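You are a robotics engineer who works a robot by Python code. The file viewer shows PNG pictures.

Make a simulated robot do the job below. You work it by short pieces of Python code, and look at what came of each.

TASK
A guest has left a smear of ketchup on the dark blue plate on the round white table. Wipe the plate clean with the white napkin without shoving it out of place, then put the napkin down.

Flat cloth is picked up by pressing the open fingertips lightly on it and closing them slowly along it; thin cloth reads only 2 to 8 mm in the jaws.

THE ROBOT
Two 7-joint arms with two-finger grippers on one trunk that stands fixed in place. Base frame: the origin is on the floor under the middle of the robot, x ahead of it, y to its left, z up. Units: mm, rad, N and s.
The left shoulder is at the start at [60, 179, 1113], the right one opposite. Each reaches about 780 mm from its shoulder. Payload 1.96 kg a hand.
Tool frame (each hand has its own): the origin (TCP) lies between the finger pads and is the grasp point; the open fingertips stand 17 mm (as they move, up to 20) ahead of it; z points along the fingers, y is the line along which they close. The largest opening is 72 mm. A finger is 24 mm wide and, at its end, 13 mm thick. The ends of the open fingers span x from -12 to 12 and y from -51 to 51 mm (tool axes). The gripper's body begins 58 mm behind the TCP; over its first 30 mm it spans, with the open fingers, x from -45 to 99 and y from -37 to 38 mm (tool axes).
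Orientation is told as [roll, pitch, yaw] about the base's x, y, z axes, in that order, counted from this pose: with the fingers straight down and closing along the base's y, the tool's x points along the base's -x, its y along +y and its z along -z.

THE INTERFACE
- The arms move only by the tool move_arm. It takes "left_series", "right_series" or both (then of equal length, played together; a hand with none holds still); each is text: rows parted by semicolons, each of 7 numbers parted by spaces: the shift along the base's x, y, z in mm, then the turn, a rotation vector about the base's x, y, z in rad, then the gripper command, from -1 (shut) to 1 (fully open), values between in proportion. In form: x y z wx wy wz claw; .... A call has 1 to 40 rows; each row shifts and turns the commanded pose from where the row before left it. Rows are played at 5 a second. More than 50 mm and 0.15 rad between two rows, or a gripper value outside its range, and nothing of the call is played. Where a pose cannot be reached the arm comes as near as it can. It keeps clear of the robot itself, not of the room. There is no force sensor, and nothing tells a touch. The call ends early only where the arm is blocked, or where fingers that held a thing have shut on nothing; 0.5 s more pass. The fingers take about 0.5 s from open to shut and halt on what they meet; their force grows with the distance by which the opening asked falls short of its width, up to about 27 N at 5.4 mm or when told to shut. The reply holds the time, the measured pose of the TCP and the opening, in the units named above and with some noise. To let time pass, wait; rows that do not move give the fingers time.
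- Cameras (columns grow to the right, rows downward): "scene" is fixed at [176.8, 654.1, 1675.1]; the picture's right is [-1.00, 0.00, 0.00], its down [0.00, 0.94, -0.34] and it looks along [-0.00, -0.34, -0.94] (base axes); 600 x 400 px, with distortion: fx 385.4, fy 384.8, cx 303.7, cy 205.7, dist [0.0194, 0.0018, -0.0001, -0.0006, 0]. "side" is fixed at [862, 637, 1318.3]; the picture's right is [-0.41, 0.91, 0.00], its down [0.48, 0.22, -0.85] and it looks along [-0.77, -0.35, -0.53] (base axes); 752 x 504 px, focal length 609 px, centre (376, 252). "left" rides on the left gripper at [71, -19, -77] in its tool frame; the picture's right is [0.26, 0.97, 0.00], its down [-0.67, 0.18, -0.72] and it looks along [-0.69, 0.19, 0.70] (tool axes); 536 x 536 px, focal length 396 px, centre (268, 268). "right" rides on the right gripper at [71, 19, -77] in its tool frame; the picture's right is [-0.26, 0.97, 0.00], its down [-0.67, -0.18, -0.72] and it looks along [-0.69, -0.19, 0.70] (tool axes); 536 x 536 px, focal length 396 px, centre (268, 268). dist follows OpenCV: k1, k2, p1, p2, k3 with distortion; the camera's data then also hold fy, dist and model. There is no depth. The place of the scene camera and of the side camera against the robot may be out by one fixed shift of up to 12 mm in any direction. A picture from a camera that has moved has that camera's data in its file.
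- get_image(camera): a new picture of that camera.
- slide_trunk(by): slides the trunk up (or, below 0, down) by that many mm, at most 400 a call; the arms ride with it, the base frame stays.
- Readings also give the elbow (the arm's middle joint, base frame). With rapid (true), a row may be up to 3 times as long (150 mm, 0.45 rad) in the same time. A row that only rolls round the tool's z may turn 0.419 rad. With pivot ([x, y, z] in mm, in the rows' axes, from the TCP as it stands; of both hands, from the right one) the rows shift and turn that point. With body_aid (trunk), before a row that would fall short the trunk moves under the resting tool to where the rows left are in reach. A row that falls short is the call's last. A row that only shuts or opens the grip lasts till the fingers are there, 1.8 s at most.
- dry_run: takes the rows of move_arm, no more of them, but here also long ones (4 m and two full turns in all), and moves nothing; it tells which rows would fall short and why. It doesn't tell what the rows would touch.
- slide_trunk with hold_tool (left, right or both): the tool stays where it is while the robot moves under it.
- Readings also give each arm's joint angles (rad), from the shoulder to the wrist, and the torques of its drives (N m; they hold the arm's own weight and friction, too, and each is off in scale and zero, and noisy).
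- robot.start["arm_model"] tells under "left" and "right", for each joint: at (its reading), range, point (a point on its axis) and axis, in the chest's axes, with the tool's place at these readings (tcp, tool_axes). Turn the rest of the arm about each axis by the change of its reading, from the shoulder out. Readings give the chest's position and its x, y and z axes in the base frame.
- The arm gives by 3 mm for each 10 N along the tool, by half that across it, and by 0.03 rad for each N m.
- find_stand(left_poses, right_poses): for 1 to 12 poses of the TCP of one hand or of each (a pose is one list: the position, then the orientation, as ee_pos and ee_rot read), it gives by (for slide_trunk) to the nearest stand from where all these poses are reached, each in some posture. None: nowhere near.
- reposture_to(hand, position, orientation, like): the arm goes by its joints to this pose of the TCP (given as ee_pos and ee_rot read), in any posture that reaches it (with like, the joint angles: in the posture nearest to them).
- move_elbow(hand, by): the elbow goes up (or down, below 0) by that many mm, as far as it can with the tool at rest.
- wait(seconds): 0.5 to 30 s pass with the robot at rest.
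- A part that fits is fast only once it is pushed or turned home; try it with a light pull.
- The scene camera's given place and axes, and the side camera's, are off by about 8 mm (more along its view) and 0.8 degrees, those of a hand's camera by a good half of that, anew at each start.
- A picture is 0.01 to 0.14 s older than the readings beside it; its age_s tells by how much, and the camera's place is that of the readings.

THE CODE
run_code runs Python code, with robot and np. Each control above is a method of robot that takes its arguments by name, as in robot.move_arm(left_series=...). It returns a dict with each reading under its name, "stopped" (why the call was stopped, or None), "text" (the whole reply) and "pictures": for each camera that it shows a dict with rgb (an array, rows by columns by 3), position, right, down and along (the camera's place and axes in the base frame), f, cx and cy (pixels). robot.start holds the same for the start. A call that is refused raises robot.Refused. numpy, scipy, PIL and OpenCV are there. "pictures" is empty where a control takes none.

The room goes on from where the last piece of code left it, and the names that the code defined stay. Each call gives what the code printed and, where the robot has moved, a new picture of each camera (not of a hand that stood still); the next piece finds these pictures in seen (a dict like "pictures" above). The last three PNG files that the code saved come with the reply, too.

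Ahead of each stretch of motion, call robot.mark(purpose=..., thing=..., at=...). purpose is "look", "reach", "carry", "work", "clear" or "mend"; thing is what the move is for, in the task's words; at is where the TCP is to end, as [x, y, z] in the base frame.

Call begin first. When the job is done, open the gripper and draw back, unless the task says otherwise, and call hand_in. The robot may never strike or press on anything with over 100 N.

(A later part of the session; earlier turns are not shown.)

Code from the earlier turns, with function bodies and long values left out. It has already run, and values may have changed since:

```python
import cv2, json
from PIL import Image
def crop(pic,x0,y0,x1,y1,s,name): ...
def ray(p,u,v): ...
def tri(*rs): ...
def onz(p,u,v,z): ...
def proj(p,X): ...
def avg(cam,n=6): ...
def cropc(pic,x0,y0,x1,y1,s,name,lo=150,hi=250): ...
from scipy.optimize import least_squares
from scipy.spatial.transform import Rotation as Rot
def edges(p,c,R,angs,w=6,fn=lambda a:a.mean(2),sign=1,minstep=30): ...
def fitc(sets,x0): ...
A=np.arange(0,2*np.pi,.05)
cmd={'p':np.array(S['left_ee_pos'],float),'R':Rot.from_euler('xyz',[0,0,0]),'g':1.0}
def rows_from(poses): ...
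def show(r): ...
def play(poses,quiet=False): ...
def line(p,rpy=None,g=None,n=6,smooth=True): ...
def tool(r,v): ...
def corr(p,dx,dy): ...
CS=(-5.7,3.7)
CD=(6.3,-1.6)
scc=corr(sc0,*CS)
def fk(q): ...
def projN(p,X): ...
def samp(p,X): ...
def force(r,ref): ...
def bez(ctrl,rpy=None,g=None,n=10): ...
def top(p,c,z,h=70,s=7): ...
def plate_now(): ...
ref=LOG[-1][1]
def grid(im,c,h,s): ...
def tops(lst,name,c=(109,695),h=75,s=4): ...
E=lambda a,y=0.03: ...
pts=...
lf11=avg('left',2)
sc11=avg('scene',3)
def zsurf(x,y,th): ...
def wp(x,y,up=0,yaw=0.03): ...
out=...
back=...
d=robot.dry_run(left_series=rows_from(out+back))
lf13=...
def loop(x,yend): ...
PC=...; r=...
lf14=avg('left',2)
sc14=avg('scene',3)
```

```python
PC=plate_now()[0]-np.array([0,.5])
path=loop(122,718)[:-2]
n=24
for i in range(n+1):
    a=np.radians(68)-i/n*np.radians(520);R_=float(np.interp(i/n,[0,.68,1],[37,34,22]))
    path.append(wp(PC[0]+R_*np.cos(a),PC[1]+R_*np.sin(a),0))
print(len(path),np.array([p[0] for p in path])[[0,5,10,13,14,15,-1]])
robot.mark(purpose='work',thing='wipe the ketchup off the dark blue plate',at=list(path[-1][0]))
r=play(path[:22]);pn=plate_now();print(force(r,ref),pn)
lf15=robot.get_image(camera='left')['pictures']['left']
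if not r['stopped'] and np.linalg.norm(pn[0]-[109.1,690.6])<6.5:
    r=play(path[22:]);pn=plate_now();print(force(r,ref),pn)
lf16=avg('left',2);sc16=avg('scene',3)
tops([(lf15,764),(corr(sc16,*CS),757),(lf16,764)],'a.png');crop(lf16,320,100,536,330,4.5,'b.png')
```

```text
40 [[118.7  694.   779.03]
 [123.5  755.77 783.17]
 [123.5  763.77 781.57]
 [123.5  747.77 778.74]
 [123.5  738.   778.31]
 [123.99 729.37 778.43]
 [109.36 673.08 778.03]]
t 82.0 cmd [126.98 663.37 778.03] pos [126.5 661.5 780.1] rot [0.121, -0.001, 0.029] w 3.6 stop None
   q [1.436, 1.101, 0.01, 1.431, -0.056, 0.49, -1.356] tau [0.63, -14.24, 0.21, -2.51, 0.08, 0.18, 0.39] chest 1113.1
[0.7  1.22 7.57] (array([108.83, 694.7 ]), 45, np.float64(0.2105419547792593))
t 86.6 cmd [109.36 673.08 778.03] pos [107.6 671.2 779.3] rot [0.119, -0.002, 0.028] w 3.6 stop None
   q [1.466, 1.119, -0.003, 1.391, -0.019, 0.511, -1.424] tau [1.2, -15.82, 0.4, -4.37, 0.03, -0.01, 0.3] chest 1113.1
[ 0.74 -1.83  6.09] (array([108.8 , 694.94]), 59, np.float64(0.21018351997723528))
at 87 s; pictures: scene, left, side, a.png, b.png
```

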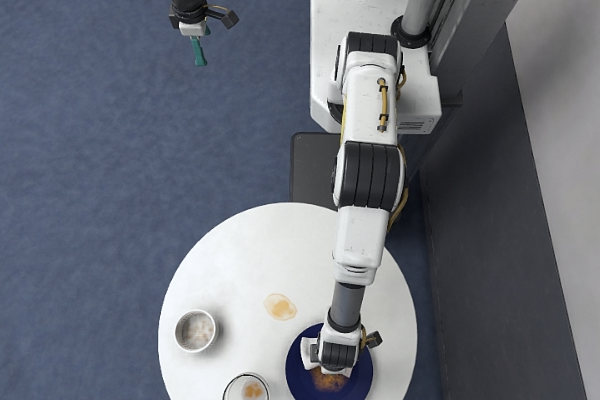

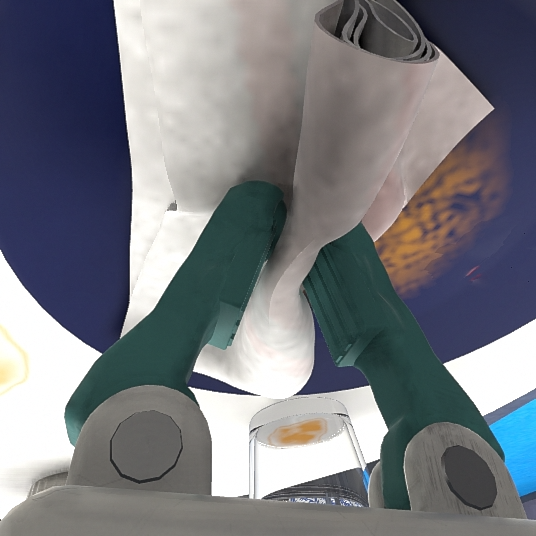

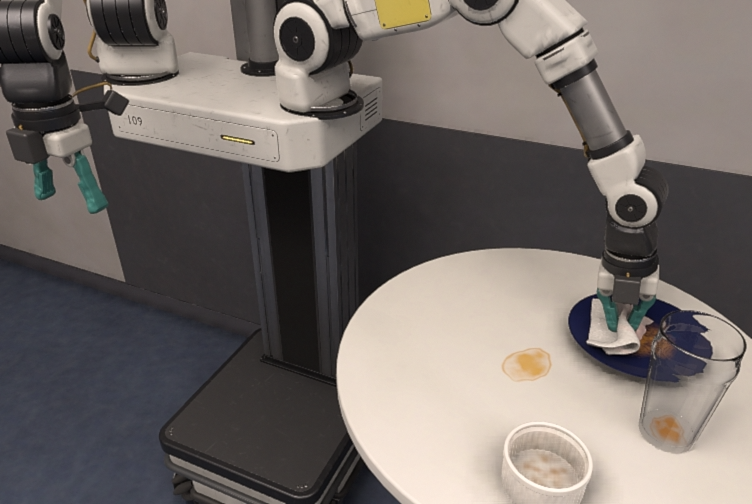

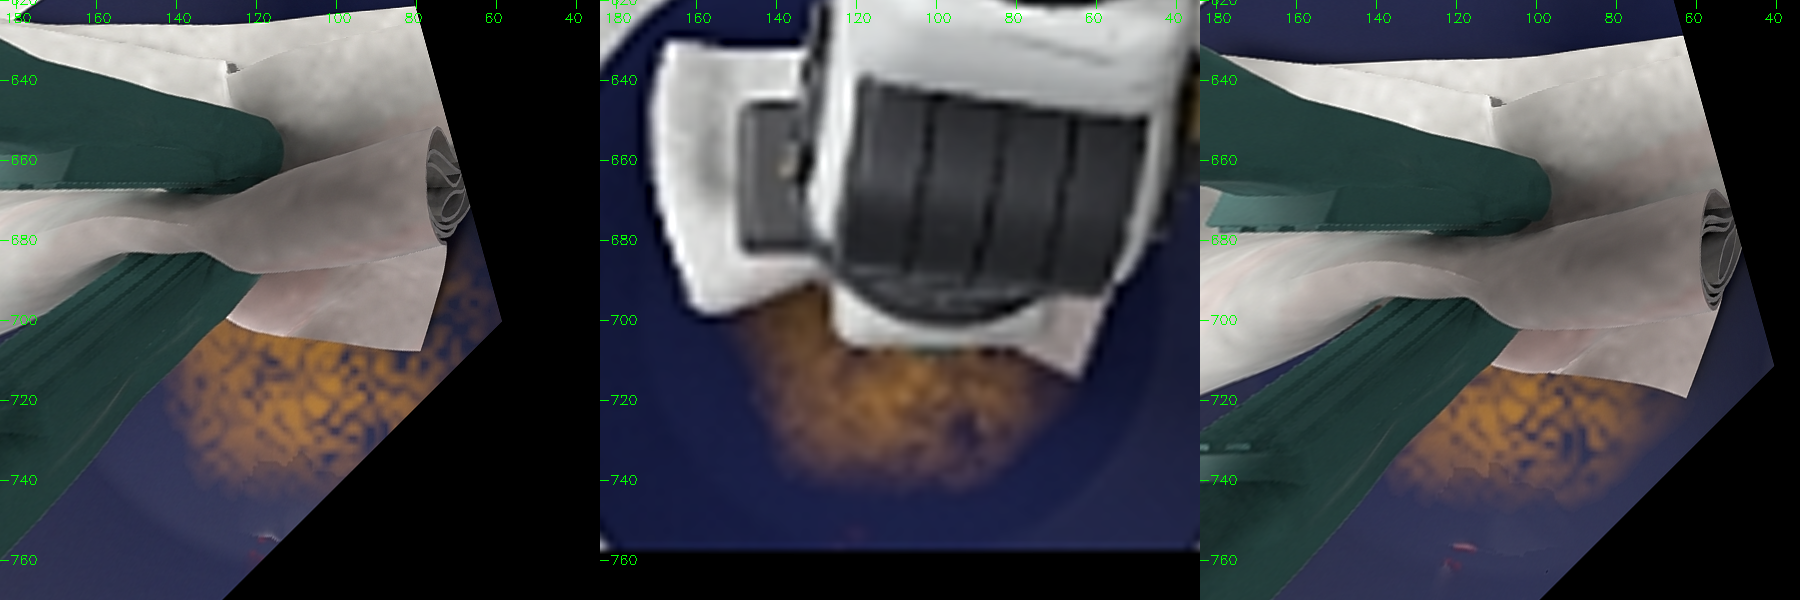

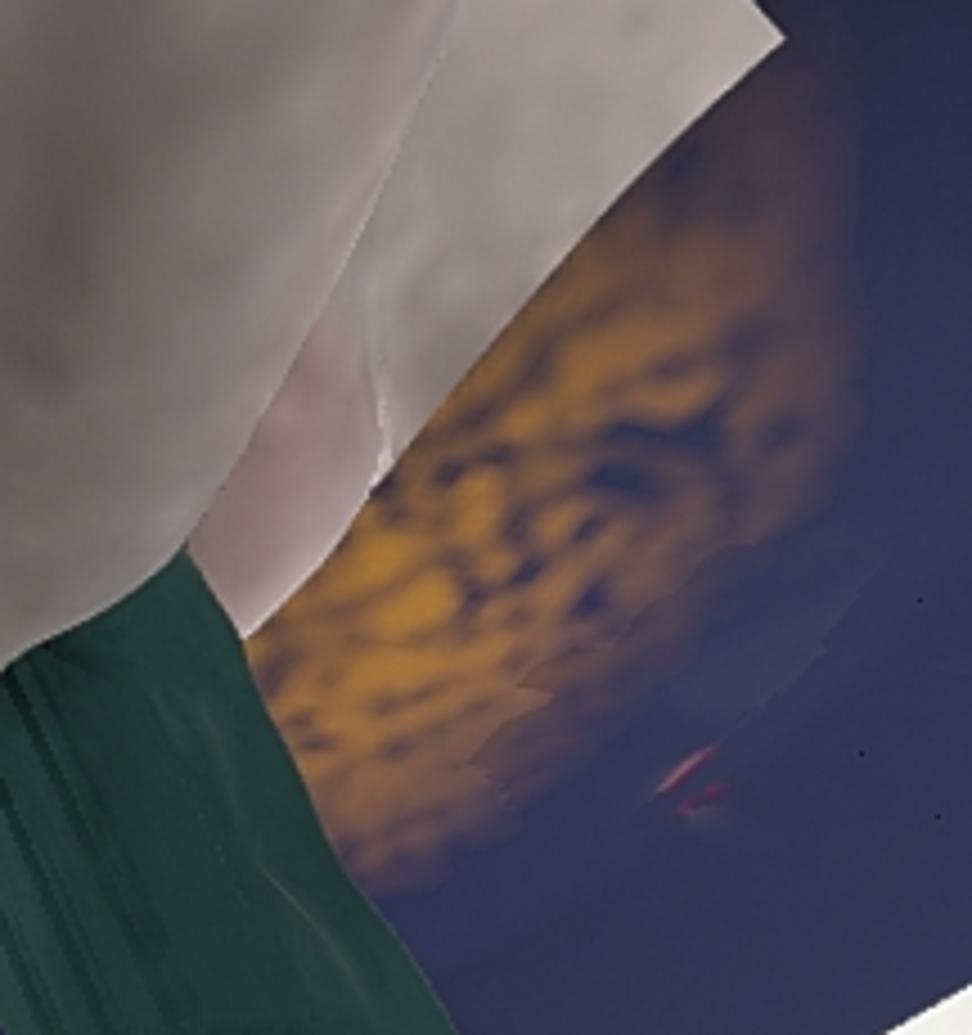

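```python
PC=plate_now()[0]-np.array([0,.5])
def cr(x,up=0,rr=61.5,th=.42):
    yc=PC[1]+np.sqrt(rr**2-(x-PC[0])**2)
    Y=yc-12.5*np.sin(th)+8.5*np.cos(th)
    return (np.array([x+1.5,Y+1.5,765.3+12.5*np.cos(th)+8.5*np.sin(th)+up]),E(th),-1)
path=[wp(107,676,.7),wp(106,688,1),wp(104,703,1),wp(103,718,1),wp(102,732,1.3),wp(101,745,2.5),cr(101,3,57,.36),cr(102,2),cr(105,.8),cr(111,.2),cr(118),cr(125,.1),cr(129,.3),cr(126,.1),cr(120),cr(114),cr(112),cr(115),cr(118,0,60.5),cr(119,-.3,57,.38),cr(119,-.6,52,.32),wp(118,741,0),wp(117,731,0),wp(116,719,0),wp(115,706,0),wp(114,695,0),wp(114,690,0)]
print(np.array([p[0] for p in path])[5:22])
robot.mark(purpose='work',thing='wipe the ketchup off the dark blue plate',at=list(path[-1][0]))
r=play(path);pn=plate_now();print(force(r,ref),pn)
lf17=avg('left',2);sc17=avg('scene',3)
tops([(scc,757),(corr(sc17,*CS),757),(lf17,764)],'a.png');crop(lf17,320,100,536,330,4.5,'b.png')
```

```text
[[102.5  746.   781.38]
 [102.5  755.96 782.99]
 [103.5  759.73 782.18]
 [106.5  759.99 780.98]
 [112.5  760.07 780.38]
 [119.5  759.41 780.18]
 [126.5  757.93 780.28]
 [130.5  756.69 780.48]
 [127.5  757.65 780.28]
 [121.5  759.08 780.18]
 [115.5  759.89 780.18]
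 [113.5  760.02 780.18]
 [116.5  759.79 780.18]
 [119.5  758.4  780.18]
 [120.5  755.28 779.76]
 [120.5  751.07 779.24]
 [119.5  742.   778.75]]
t 92.6 cmd [115.5  691.   778.03] pos [114.3 688.6 779.7] rot [0.121, 0.0, 0.029] w 3.6 stop None
   q [1.457, 1.169, -0.003, 1.278, -0.026, 0.574, -1.408] tau [0.54, -15.98, 0.87, -4.28, 0.16, 0.21, 0.34] chest 1113.1
[-0.26 -0.86  4.93] (array([110.33, 697.06]), 57, np.float64(0.25673470143173915))
at 93 s; pictures: scene, left, side, a.png, b.png
```

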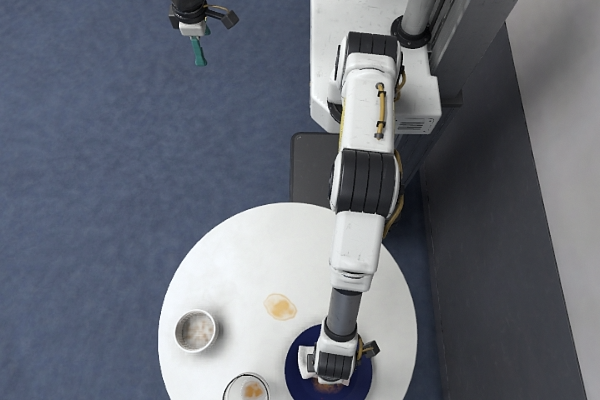

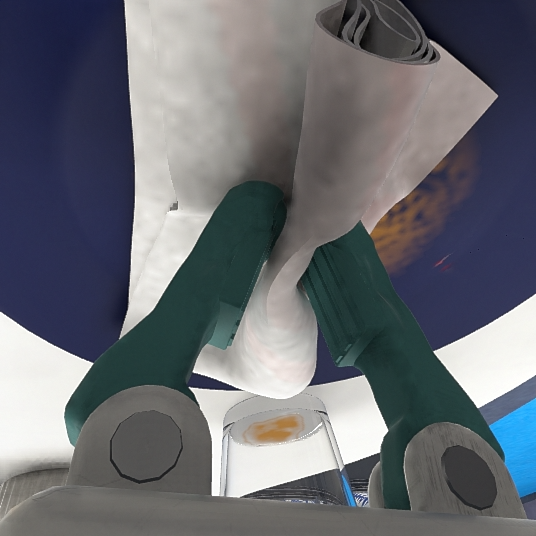

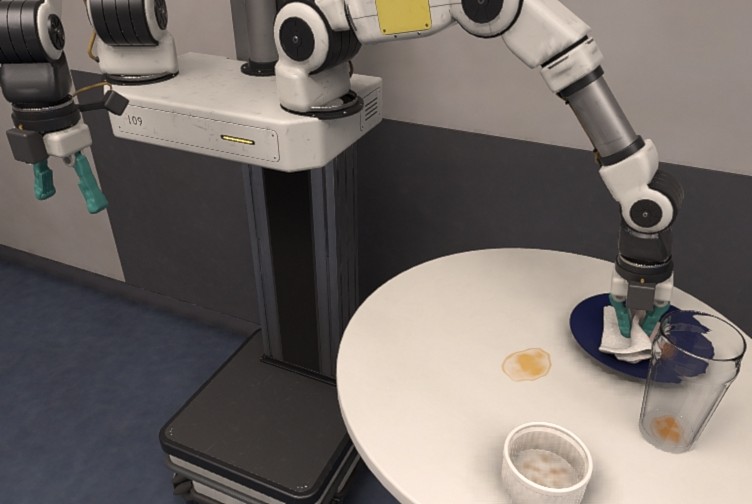

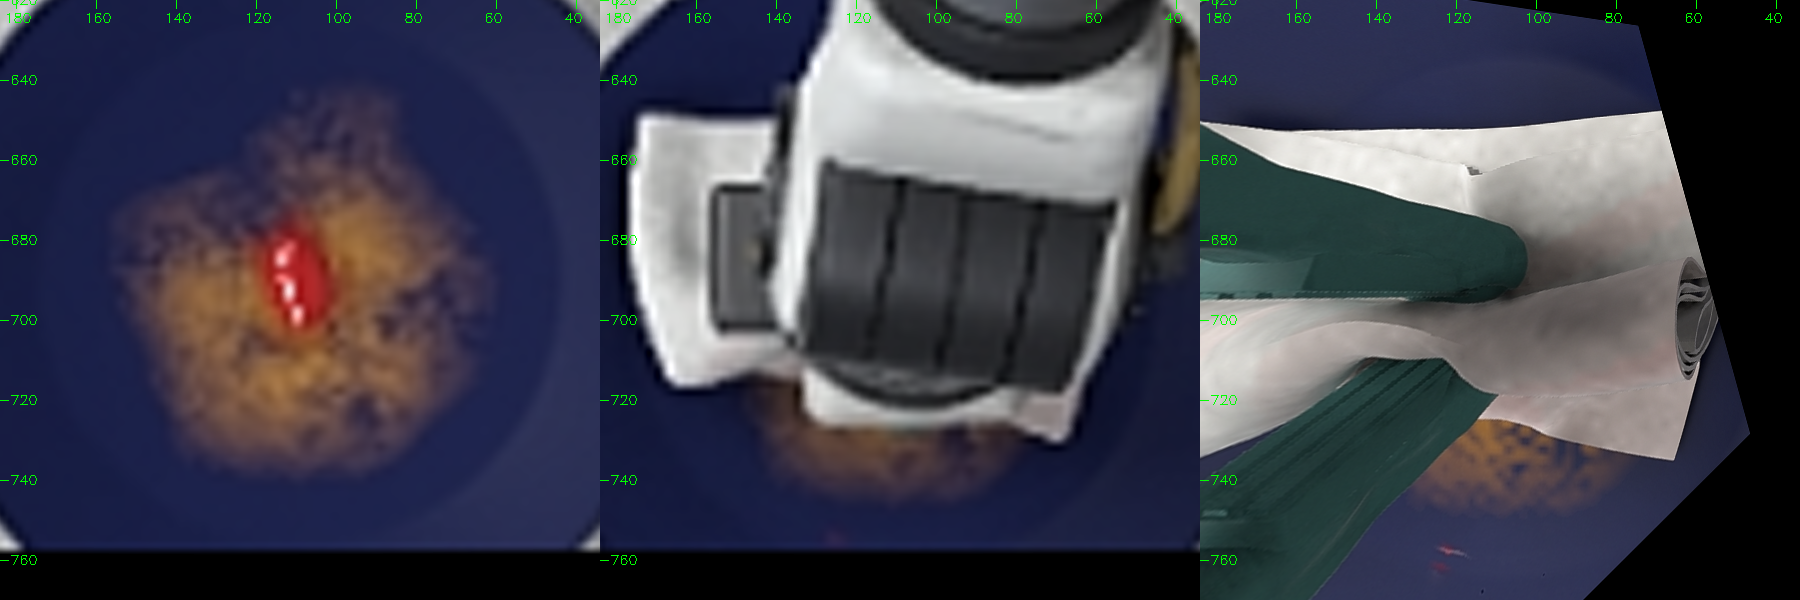

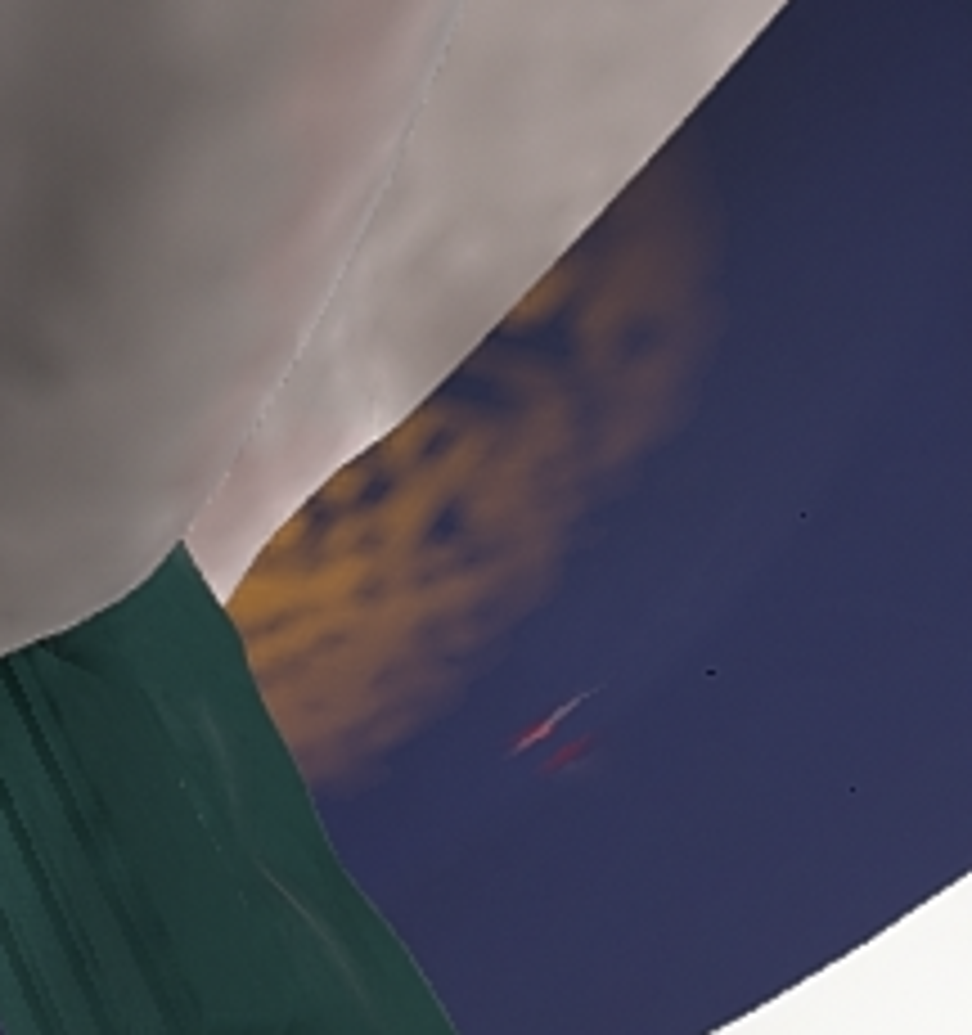

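```python
c=(112,745);h=30;s=10
ims=[top(p,c,764,h,s) for p in (lf13,lf14,lf16,lf17)]
def reg(a,b):
    ga=(a[...,0].astype(np.float32)-a[...,2]);gb=(b[...,0].astype(np.float32)-b[...,2])
    t=ga[150:300,220:520];m=cv2.matchTemplate(gb,t,cv2.TM_CCOEFF_NORMED);_,v,_,l=cv2.minMaxLoc(m);return (l[0]-220)/s,(l[1]-150)/s,v
outs=[]
for im in ims:
    dx,dy,v=reg(ims[2],im);print(dx,dy,v)
    w=cv2.warpAffine(im,np.float32([[1,0,-dx*s],[0,1,-dy*s]]),im.shape[1::-1])
    red=w[380:520,150:330].astype(float);ex_=red[...,0]-red[...,1];ex_-=np.median(ex_)
    print(' red sum',np.clip(ex_-4,0,None).sum()/s/s,'area',(ex_>10).sum()/s/s,'max',ex_.max())
    outs.append(np.clip(w[100:600,80:530].astype(float)*1.8,0,255).astype(np.uint8))
Image.fromarray(np.hstack(outs)).save('a.png')
```

```text
8.0 19.2 0.8187605738639832
 red sum 9.86 area 0.0 max 7.0
0.5 -1.9 0.9859107136726379
 red sum 567.6600000000001 area 24.27 max 60.0
0.0 0.0 1.0
 red sum 464.25 area 24.57 max 38.0
-1.7 1.2 0.9781935214996338
 red sum 457.8 area 21.59 max 50.0
at 93 s; pictures: a.png
```

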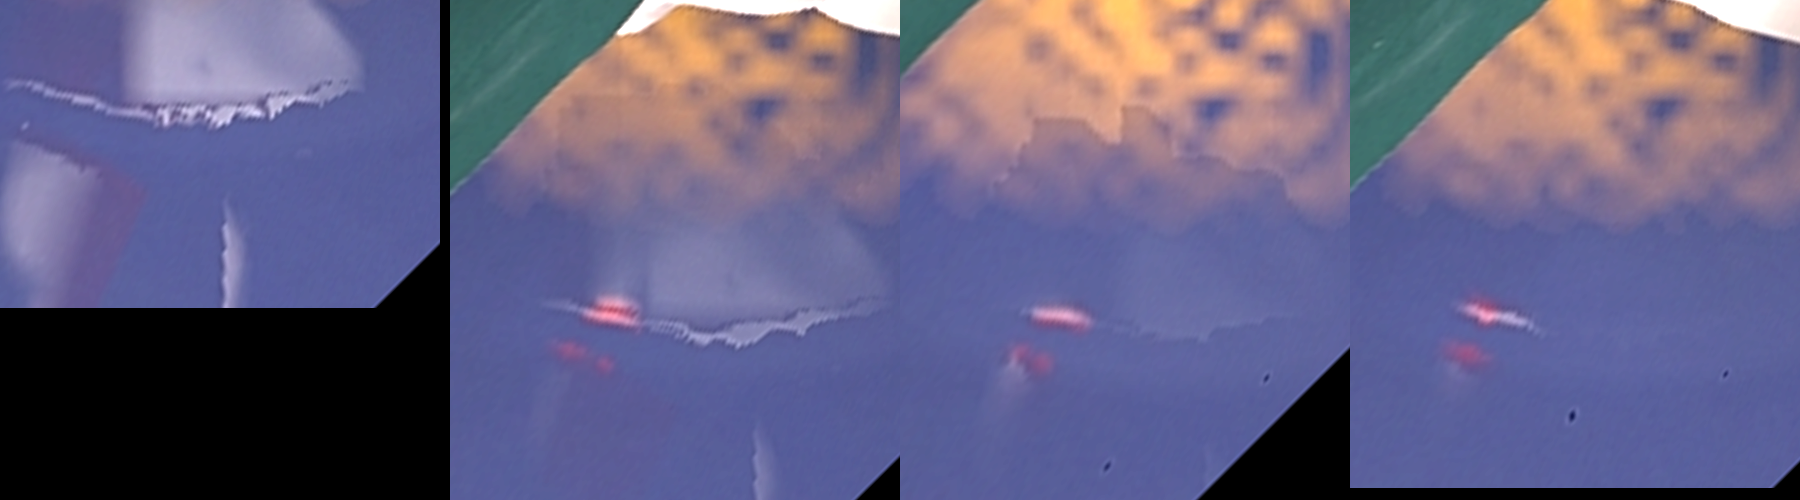

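```python
PC=plate_now()[0]-np.array([0,.5]);print(PC)
def pol(ang,rc,up=0,th=.52):
    u=np.array([np.sin(ang),np.cos(ang)])
    xy=PC+u*(rc-12.5*np.sin(th)+8.5*np.cos(th))+np.array([1.3,1.8])
    z=765.0+12.5*np.cos(th)+8.5*np.sin(th)+max(0,.33*(rc-61)+.5)+up
    return (np.r_[xy,z],E(th,-ang),-1)
def mid(x,y,z,th,yaw): return (np.array([x,y,z],float),E(th,yaw),-1)
path=[mid(116,695,779.5,.13,.02),mid(118,706,781,.18,-.02),mid(121,721,782,.27,-.08),mid(123.5,737,783.5,.37,-.15),pol(.24,53,4.5,.46),pol(.24,63,4.5),pol(.24,67,3),pol(.24,67,1.3)]
print(np.array([p[0] for p in path]))
d=robot.dry_run(left_series=rows_from(path));print(d['text'])
robot.mark(purpose='work',thing='wipe the ketchup off the dark blue plate',at=list(path[-1][0]))
r=play(path);pn=plate_now();print(force(r,ref),pn)
```

```text
[110.33 696.56]
[[116.   695.   779.5 ]
 [118.   706.   781.  ]
 [121.   721.   782.  ]
 [123.5  737.   783.5 ]
 [124.72 751.85 784.47]
 [126.88 760.69 785.73]
 [127.83 764.57 785.55]
 [127.83 764.57 783.85]]
every row is in reach
t 94.7 cmd [127.83 764.57 783.85] pos [125.1 763.2 786.7] rot [0.519, 0.0, -0.241] w 3.6 stop None
   q [1.58, 1.246, 0.148, 1.206, -0.127, 0.187, -1.689] tau [0.79, -18.14, 1.85, -5.72, 0.16, -0.57, 0.32] chest 1112.3
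[-1.15 -4.22  2.43] (array([110.22, 697.07]), 57, np.float64(0.16082474228579713))
at 95 s; pictures: scene, left, side
```

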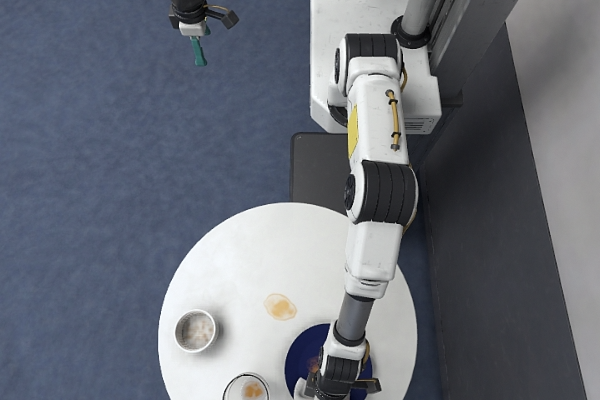

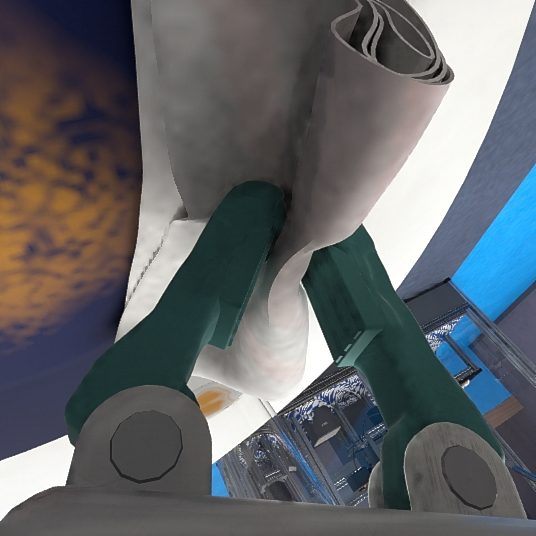

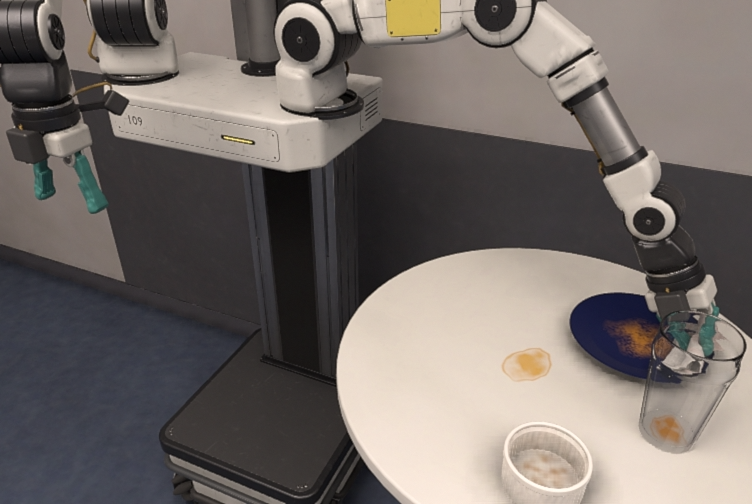

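```python
def inward(a): return [pol(a,65,1.2),pol(a,62.5,1.0),pol(a,60,.8),pol(a,57.5,.4),pol(a,55,.2),pol(a,52,.2)]
def outward(a): return [pol(a,54,3),pol(a,62,5),pol(a,67,4),pol(a,67,1.6)]
path=inward(.25)+outward(.33)+inward(.33)+outward(.18)+inward(.18)
path+=[mid(119,741,779.8,.42,-.15),mid(117.5,729,779.3,.32,-.1),mid(116,715,778.8,.22,-.04),mid(115.5,703,778.6,.15,.01),mid(115.5,694,778.6,.12,.03),mid(115.5,691,778.6,.12,.03)]
robot.mark(purpose='work',thing='wipe the ketchup off the dark blue plate',at=list(path[-1][0]))
r=play(path);pn=plate_now();print(force(r,ref),pn)
lf18=avg('left',2);sc18=avg('scene',3)
tops([(scc,757),(corr(sc18,*CS),757),(lf18,764)],'a.png');crop(lf18,320,100,536,330,4.5,'b.png')
```

```text
t 101.6 cmd [115.5 691.  778.6] pos [114.5 690.3 780.5] rot [0.116, 0.004, 0.032] w 3.6 stop None
   q [1.457, 1.173, -0.005, 1.269, -0.028, 0.583, -1.403] tau [0.51, -15.87, 0.74, -4.38, 0.17, 0.2, 0.35] chest 1112.3
[-0.2  -1.28  5.37] (array([108.43, 678.75]), 51, np.float64(0.28742588946482783))
at 103 s; pictures: scene, left, side, a.png, b.png
```

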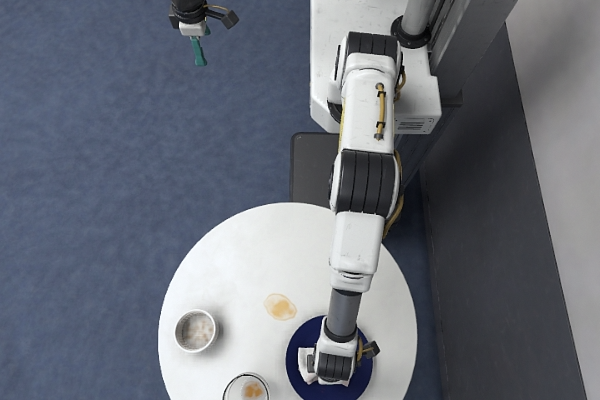

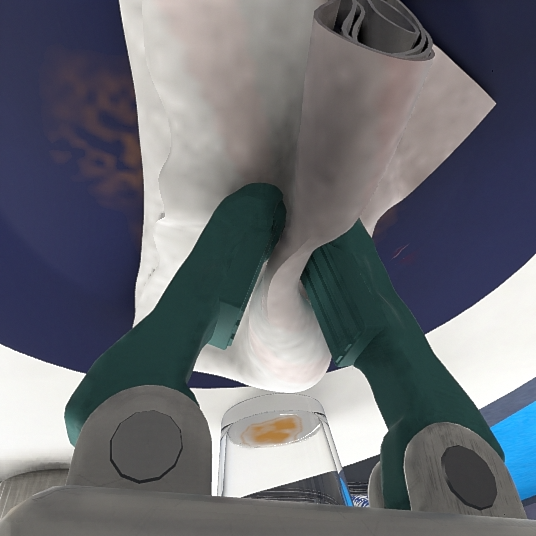

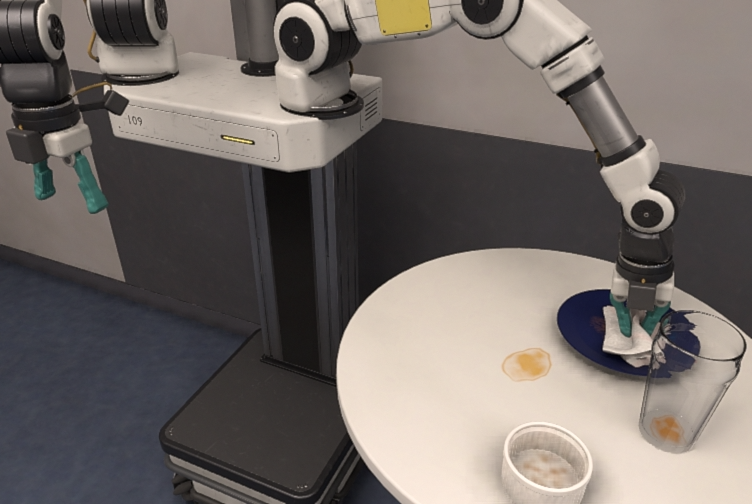

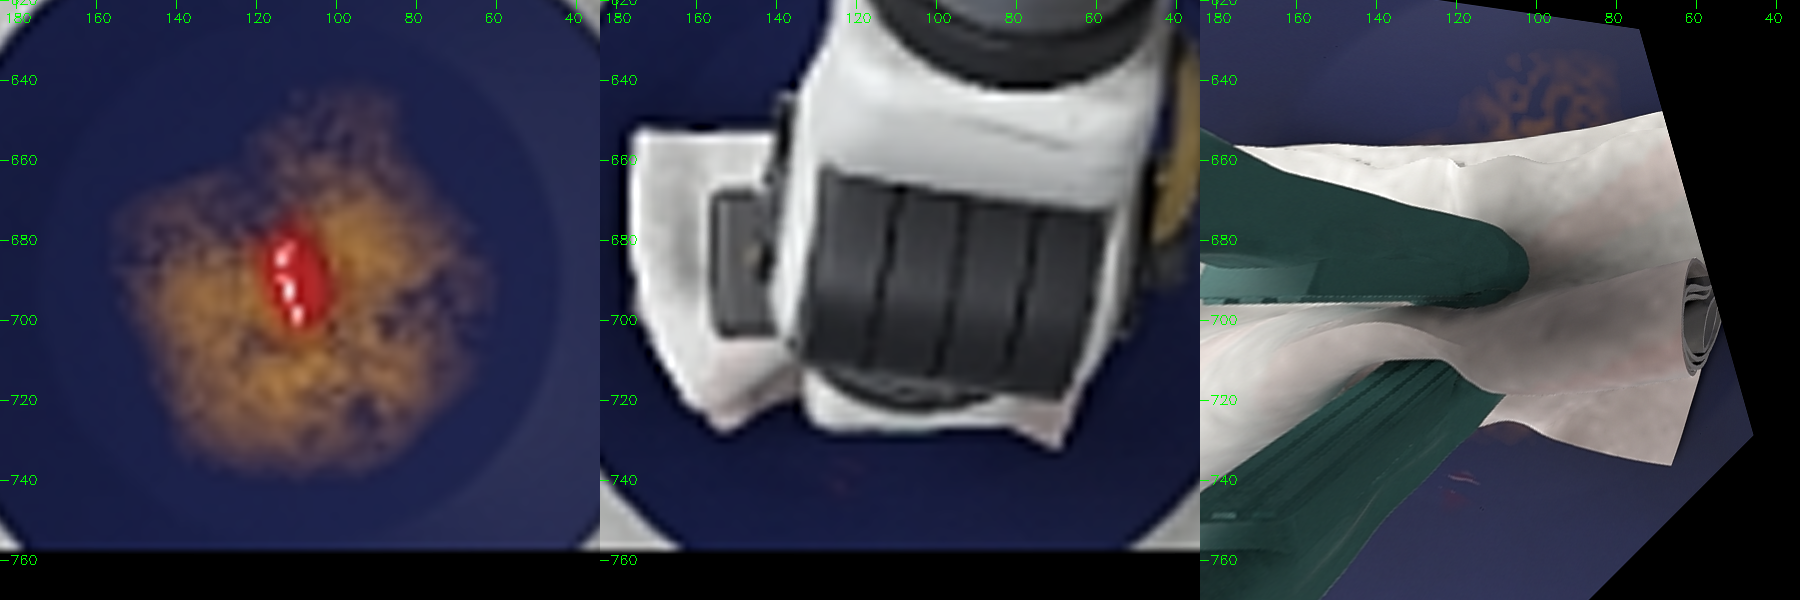

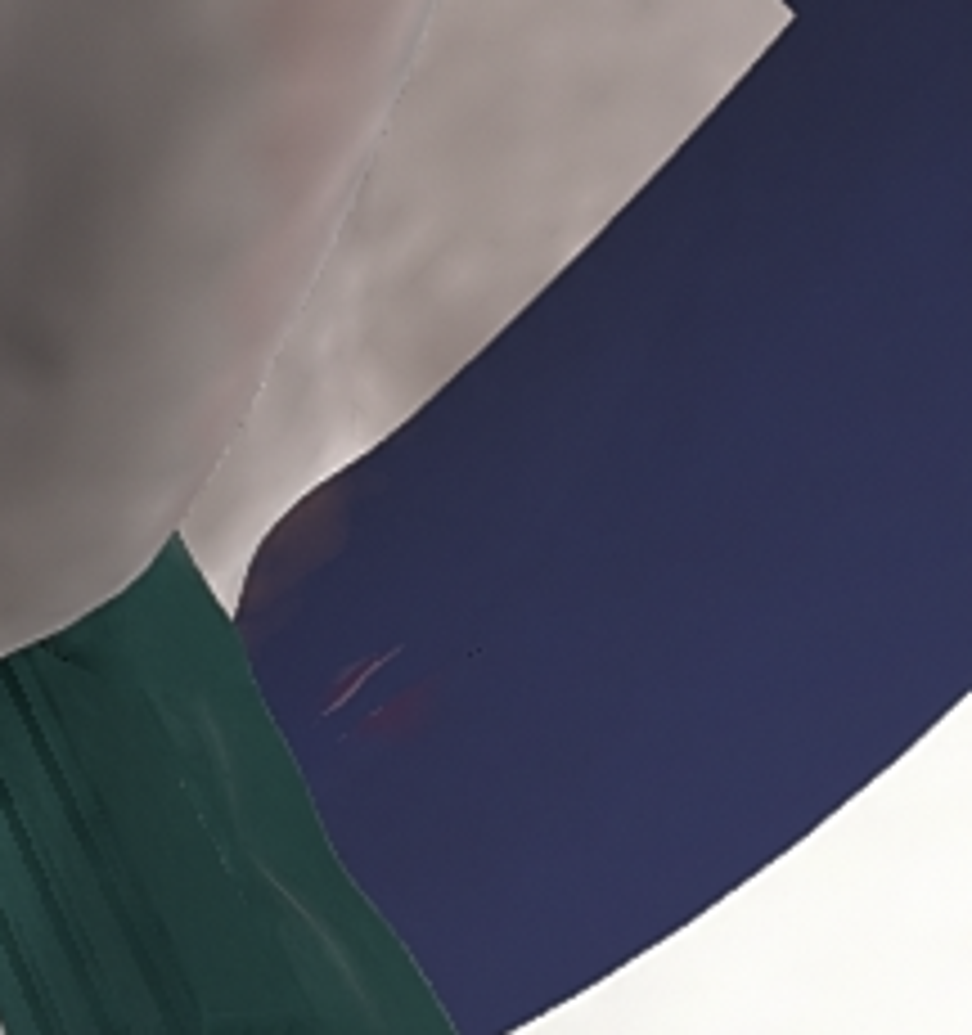

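```python
def plate_now(c=[108.5,684]):
    p=corr(avg('scene',1),*CS);c=np.array(c,float)
    for w in (8,4):
        e=edges(p,np.r_[c,766.43],95.5,A,minstep=80,w=w)
        X=np.array([onz(p,u,v,766.43)[:2] for u,v in e])
        s=least_squares(lambda x:np.hypot(*(X-x).T)-95.48,c,loss='cauchy',f_scale=.7);c=s.x
    return s.x,len(e),round(float(np.median(abs(s.fun))),2)
print(plate_now())
robot.mark(purpose='mend',thing='ease the dark blue plate back to its place',at=[115,752,779.6])
path=[mid(115.5,694,779.2,.12,.02),mid(115.3,703,779.5,.16,0),mid(115,715,779.6,.23,-.03),mid(115,727,779.7,.3,-.05),mid(115,736,779.7,.34,-.06),mid(115,741,779.7,.34,-.06),mid(115,744,779.7,.34,-.06)]
r=play(path);pn=plate_now();print(force(r,ref),pn)
for k in range(4):
    left=690.5-pn[0][1]
    if left<1.5 or r['left_ee_pos'][2]-cmd['p'][2]>5.5: break
    r=play(line(cmd['p']+[0,min(left,5),0],n=2,smooth=False));pn=plate_now(pn[0]+[0,2]);print(force(r,ref),pn)
```

```text
(array([108.38, 678.63]), 72, 0.23)
t 108.5 cmd [115.  744.  779.7] pos [113.8 741.4 780.8] rot [0.339, 0.002, -0.062] w 3.6 stop None
   q [1.484, 1.237, 0.017, 1.169, -0.066, 0.396, -1.487] tau [0.42, -17.06, 0.72, -4.34, 0.17, -0.32, 0.35] chest 1112.3
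[-0.24 -1.21  3.02] (array([108.53, 680.98]), 69, 0.19)
t 109.5 cmd [115.  749.  779.7] pos [113.7 746.2 780.4] rot [0.339, 0.001, -0.062] w 3.6 stop None
   q [1.485, 1.255, 0.019, 1.133, -0.066, 0.415, -1.489] tau [-0.04, -16.04, 0.73, -4.97, 0.14, -0.29, 0.39] chest 1112.9
[-1.06 -5.01  6.82] (array([108.58, 683.96]), 66, 0.17)
t 110.6 cmd [115.  754.  779.7] pos [114.1 751.7 781.8] rot [0.339, 0.001, -0.062] w 3.6 stop None
   q [1.485, 1.272, 0.021, 1.094, -0.066, 0.435, -1.489] tau [0.53, -16.51, 0.86, -4.26, 0.15, -0.38, 0.35] chest 1112.9
[-0.34 -2.27  4.52] (array([109.03, 687.35]), 63, 0.16)
t 111.5 cmd [115.   757.15 779.7 ] pos [112.8 755.6 781.6] rot [0.34, 0.0, -0.061] w 3.6 stop None
   q [1.487, 1.281, 0.021, 1.073, -0.066, 0.449, -1.491] tau [0.12, -16.93, 0.83, -5.3, 0.16, -0.22, 0.38] chest 1112.8
[-0.89 -4.22  4.67] (array([109.12, 689.71]), 61, 0.15)
at 112 s; pictures: scene, left, side
```

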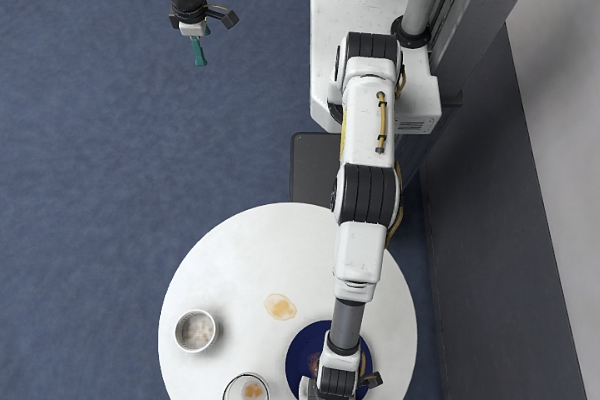

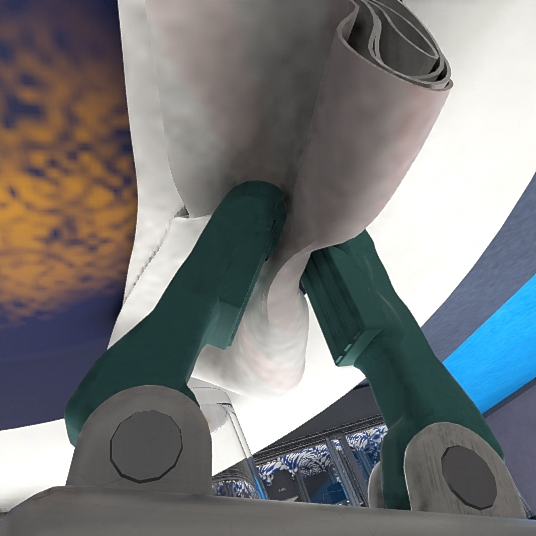

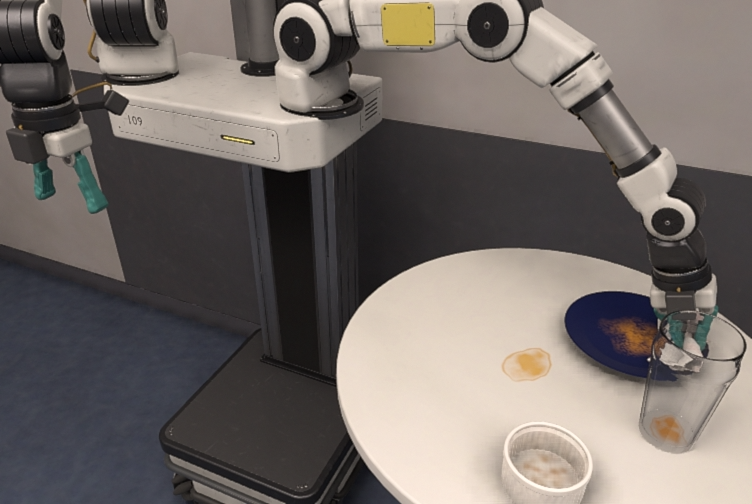

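```python
robot.mark(purpose='carry',thing='white napkin off the dark blue plate',at=[118,655,840])
path=[mid(115,756,781,.34,-.06),mid(115,752,781.3,.33,-.06),mid(115,746,781.8,.31,-.05),mid(115,738,784,.28,-.04),mid(115,728,791,.24,-.01),mid(115,716,803,.19,.02),mid(115,701,817,.14,.06),mid(116,684,829,.08,.1),mid(117,668,837,.04,.13),mid(118,658,839.5,.01,.145),mid(118,655,840,0,.15)]
r=play(path);print(plate_now([109,690]))
lf19=avg('left',3);sc19=avg('scene',3);sd19=avg('side',2)
tops([(scc,757),(corr(sc19,*CS),757),(lf19,764)],'a.png',h=100,s=3);crop(lf19,300,0,536,320,3.6,'b.png');crop(sd19,530,220,730,400,6,'c.png')
```

```text
t 114.5 cmd [118. 655. 840.] pos [117.9 653.4 839.8] rot [-0.002, -0.001, 0.145] w 3.6 stop None
   q [1.424, 0.96, -0.038, 1.447, 0.049, 0.735, -1.335] tau [0.66, -17.05, 0.55, -5.45, 0.1, 0.06, 0.32] chest 1112.6
(array([109.23, 689.76]), 59, 0.21)
at 115 s; pictures: scene, left, side, a.png, b.png, c.png
```

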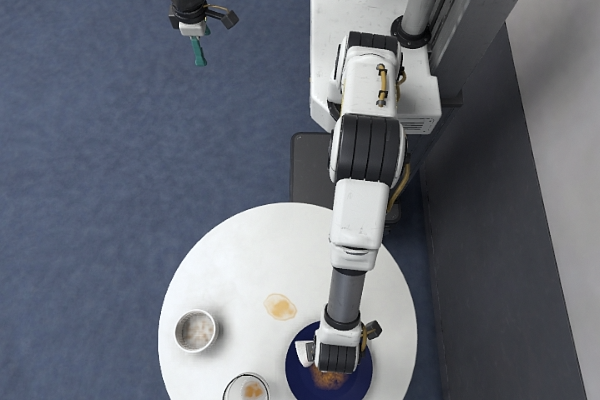

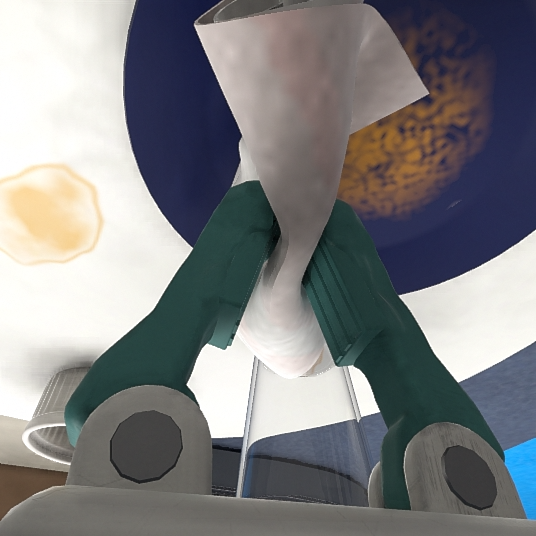

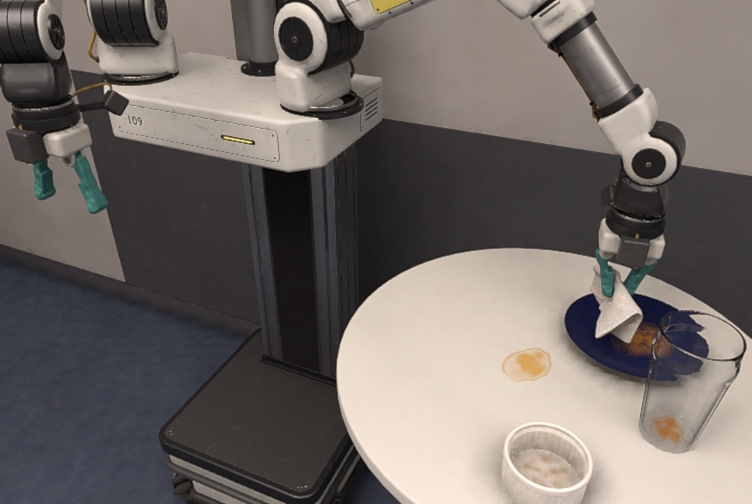

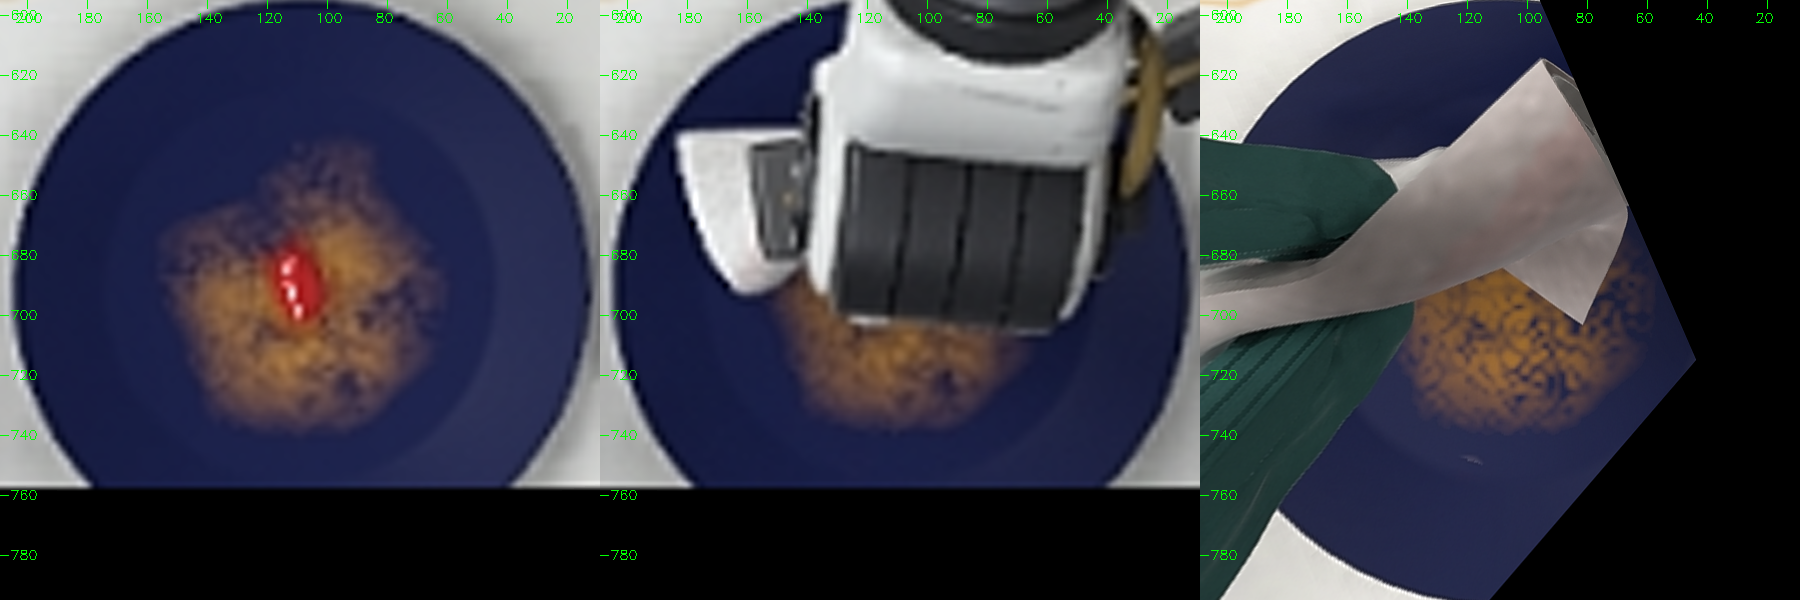

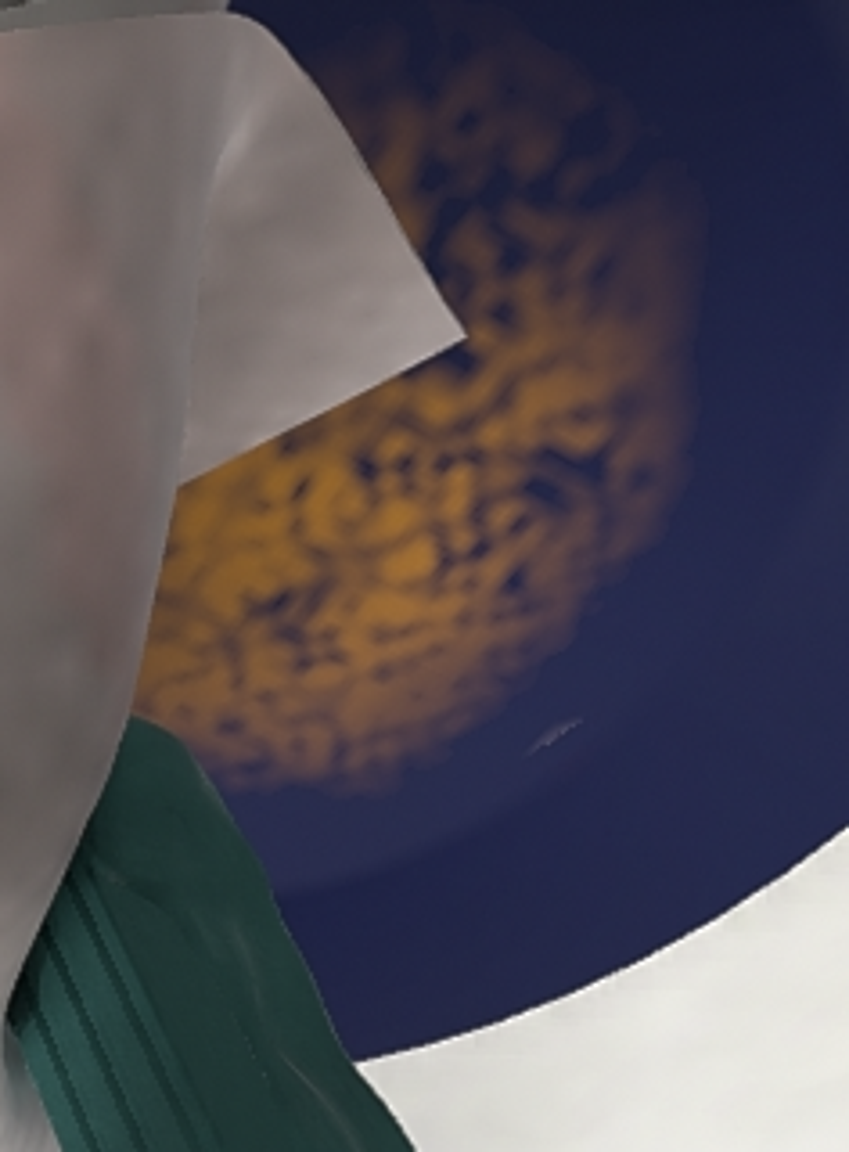

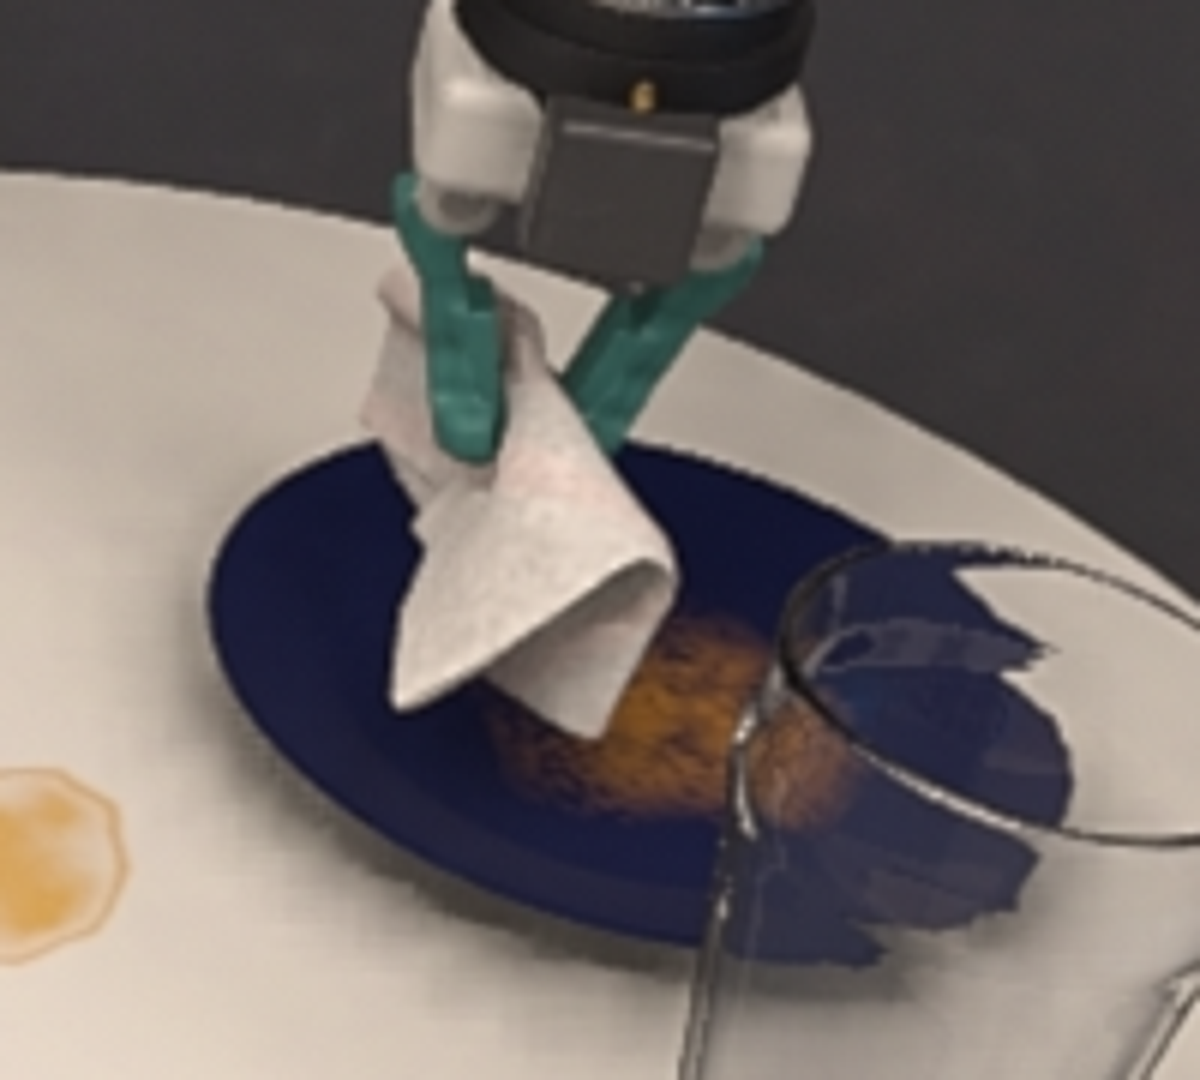

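```python
path=bez([[200,560,850],[303,470,875],[303,474,783]],rpy=[0,0,0.31],n=15)
d=robot.dry_run(left_series=rows_from(path));print(d['text'])
robot.mark(purpose='carry',thing='white napkin back onto the table',at=[303,474,783])
r=play(path);print(plate_now([109,690]))
sc20=avg('scene',5);sd20=avg('side',4)
tops([(scc,757),(corr(sc20,*CS),757),(corr(sd20,*CD),757)],'a.png',h=100,s=3);crop(sd20,360,300,520,450,6,'b.png')
a=top(scc,(109.06,690.5),757,66,4).astype(float);b=top(corr(sc20,*CS),(109.2,689.7),757,66,4).astype(float)
yy,xx=np.mgrid[:a.shape[0],:a.shape[1]];rr=np.hypot(yy-264,xx-264)/4
for nm,m in [('wiped band',(rr>22)&(rr<45)&(abs(xx-264)<60)&(yy>264)),('sides',(rr>22)&(rr<45)&(abs(xx-264)>90)),('ring',(rr>54)&(rr<63))]:
    print(nm,a[m].mean(0),b[m].mean(0))
```

```text
every row is in reach
t 118.4 cmd [303. 474. 783.] pos [301.4 471.8 783.9] rot [-0.005, 0.002, 0.311] w 3.6 stop None
   q [0.829, 0.904, -0.058, 1.873, 0.134, 0.37, -0.681] tau [0.73, -15.46, 0.64, -2.95, 0.17, -0.02, 0.31] chest 1112.4
(array([109.14, 689.56]), 82, 0.18)
wiped band [111.28  80.27  68.9 ] [117.93  85.42  73.5 ]
sides [75.9  59.03 71.23] [81.5  63.45 76.21]
ring [27.76 33.56 74.12] [30.13 36.23 79.  ]
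at 120 s; pictures: scene, left, side, a.png, b.png
```

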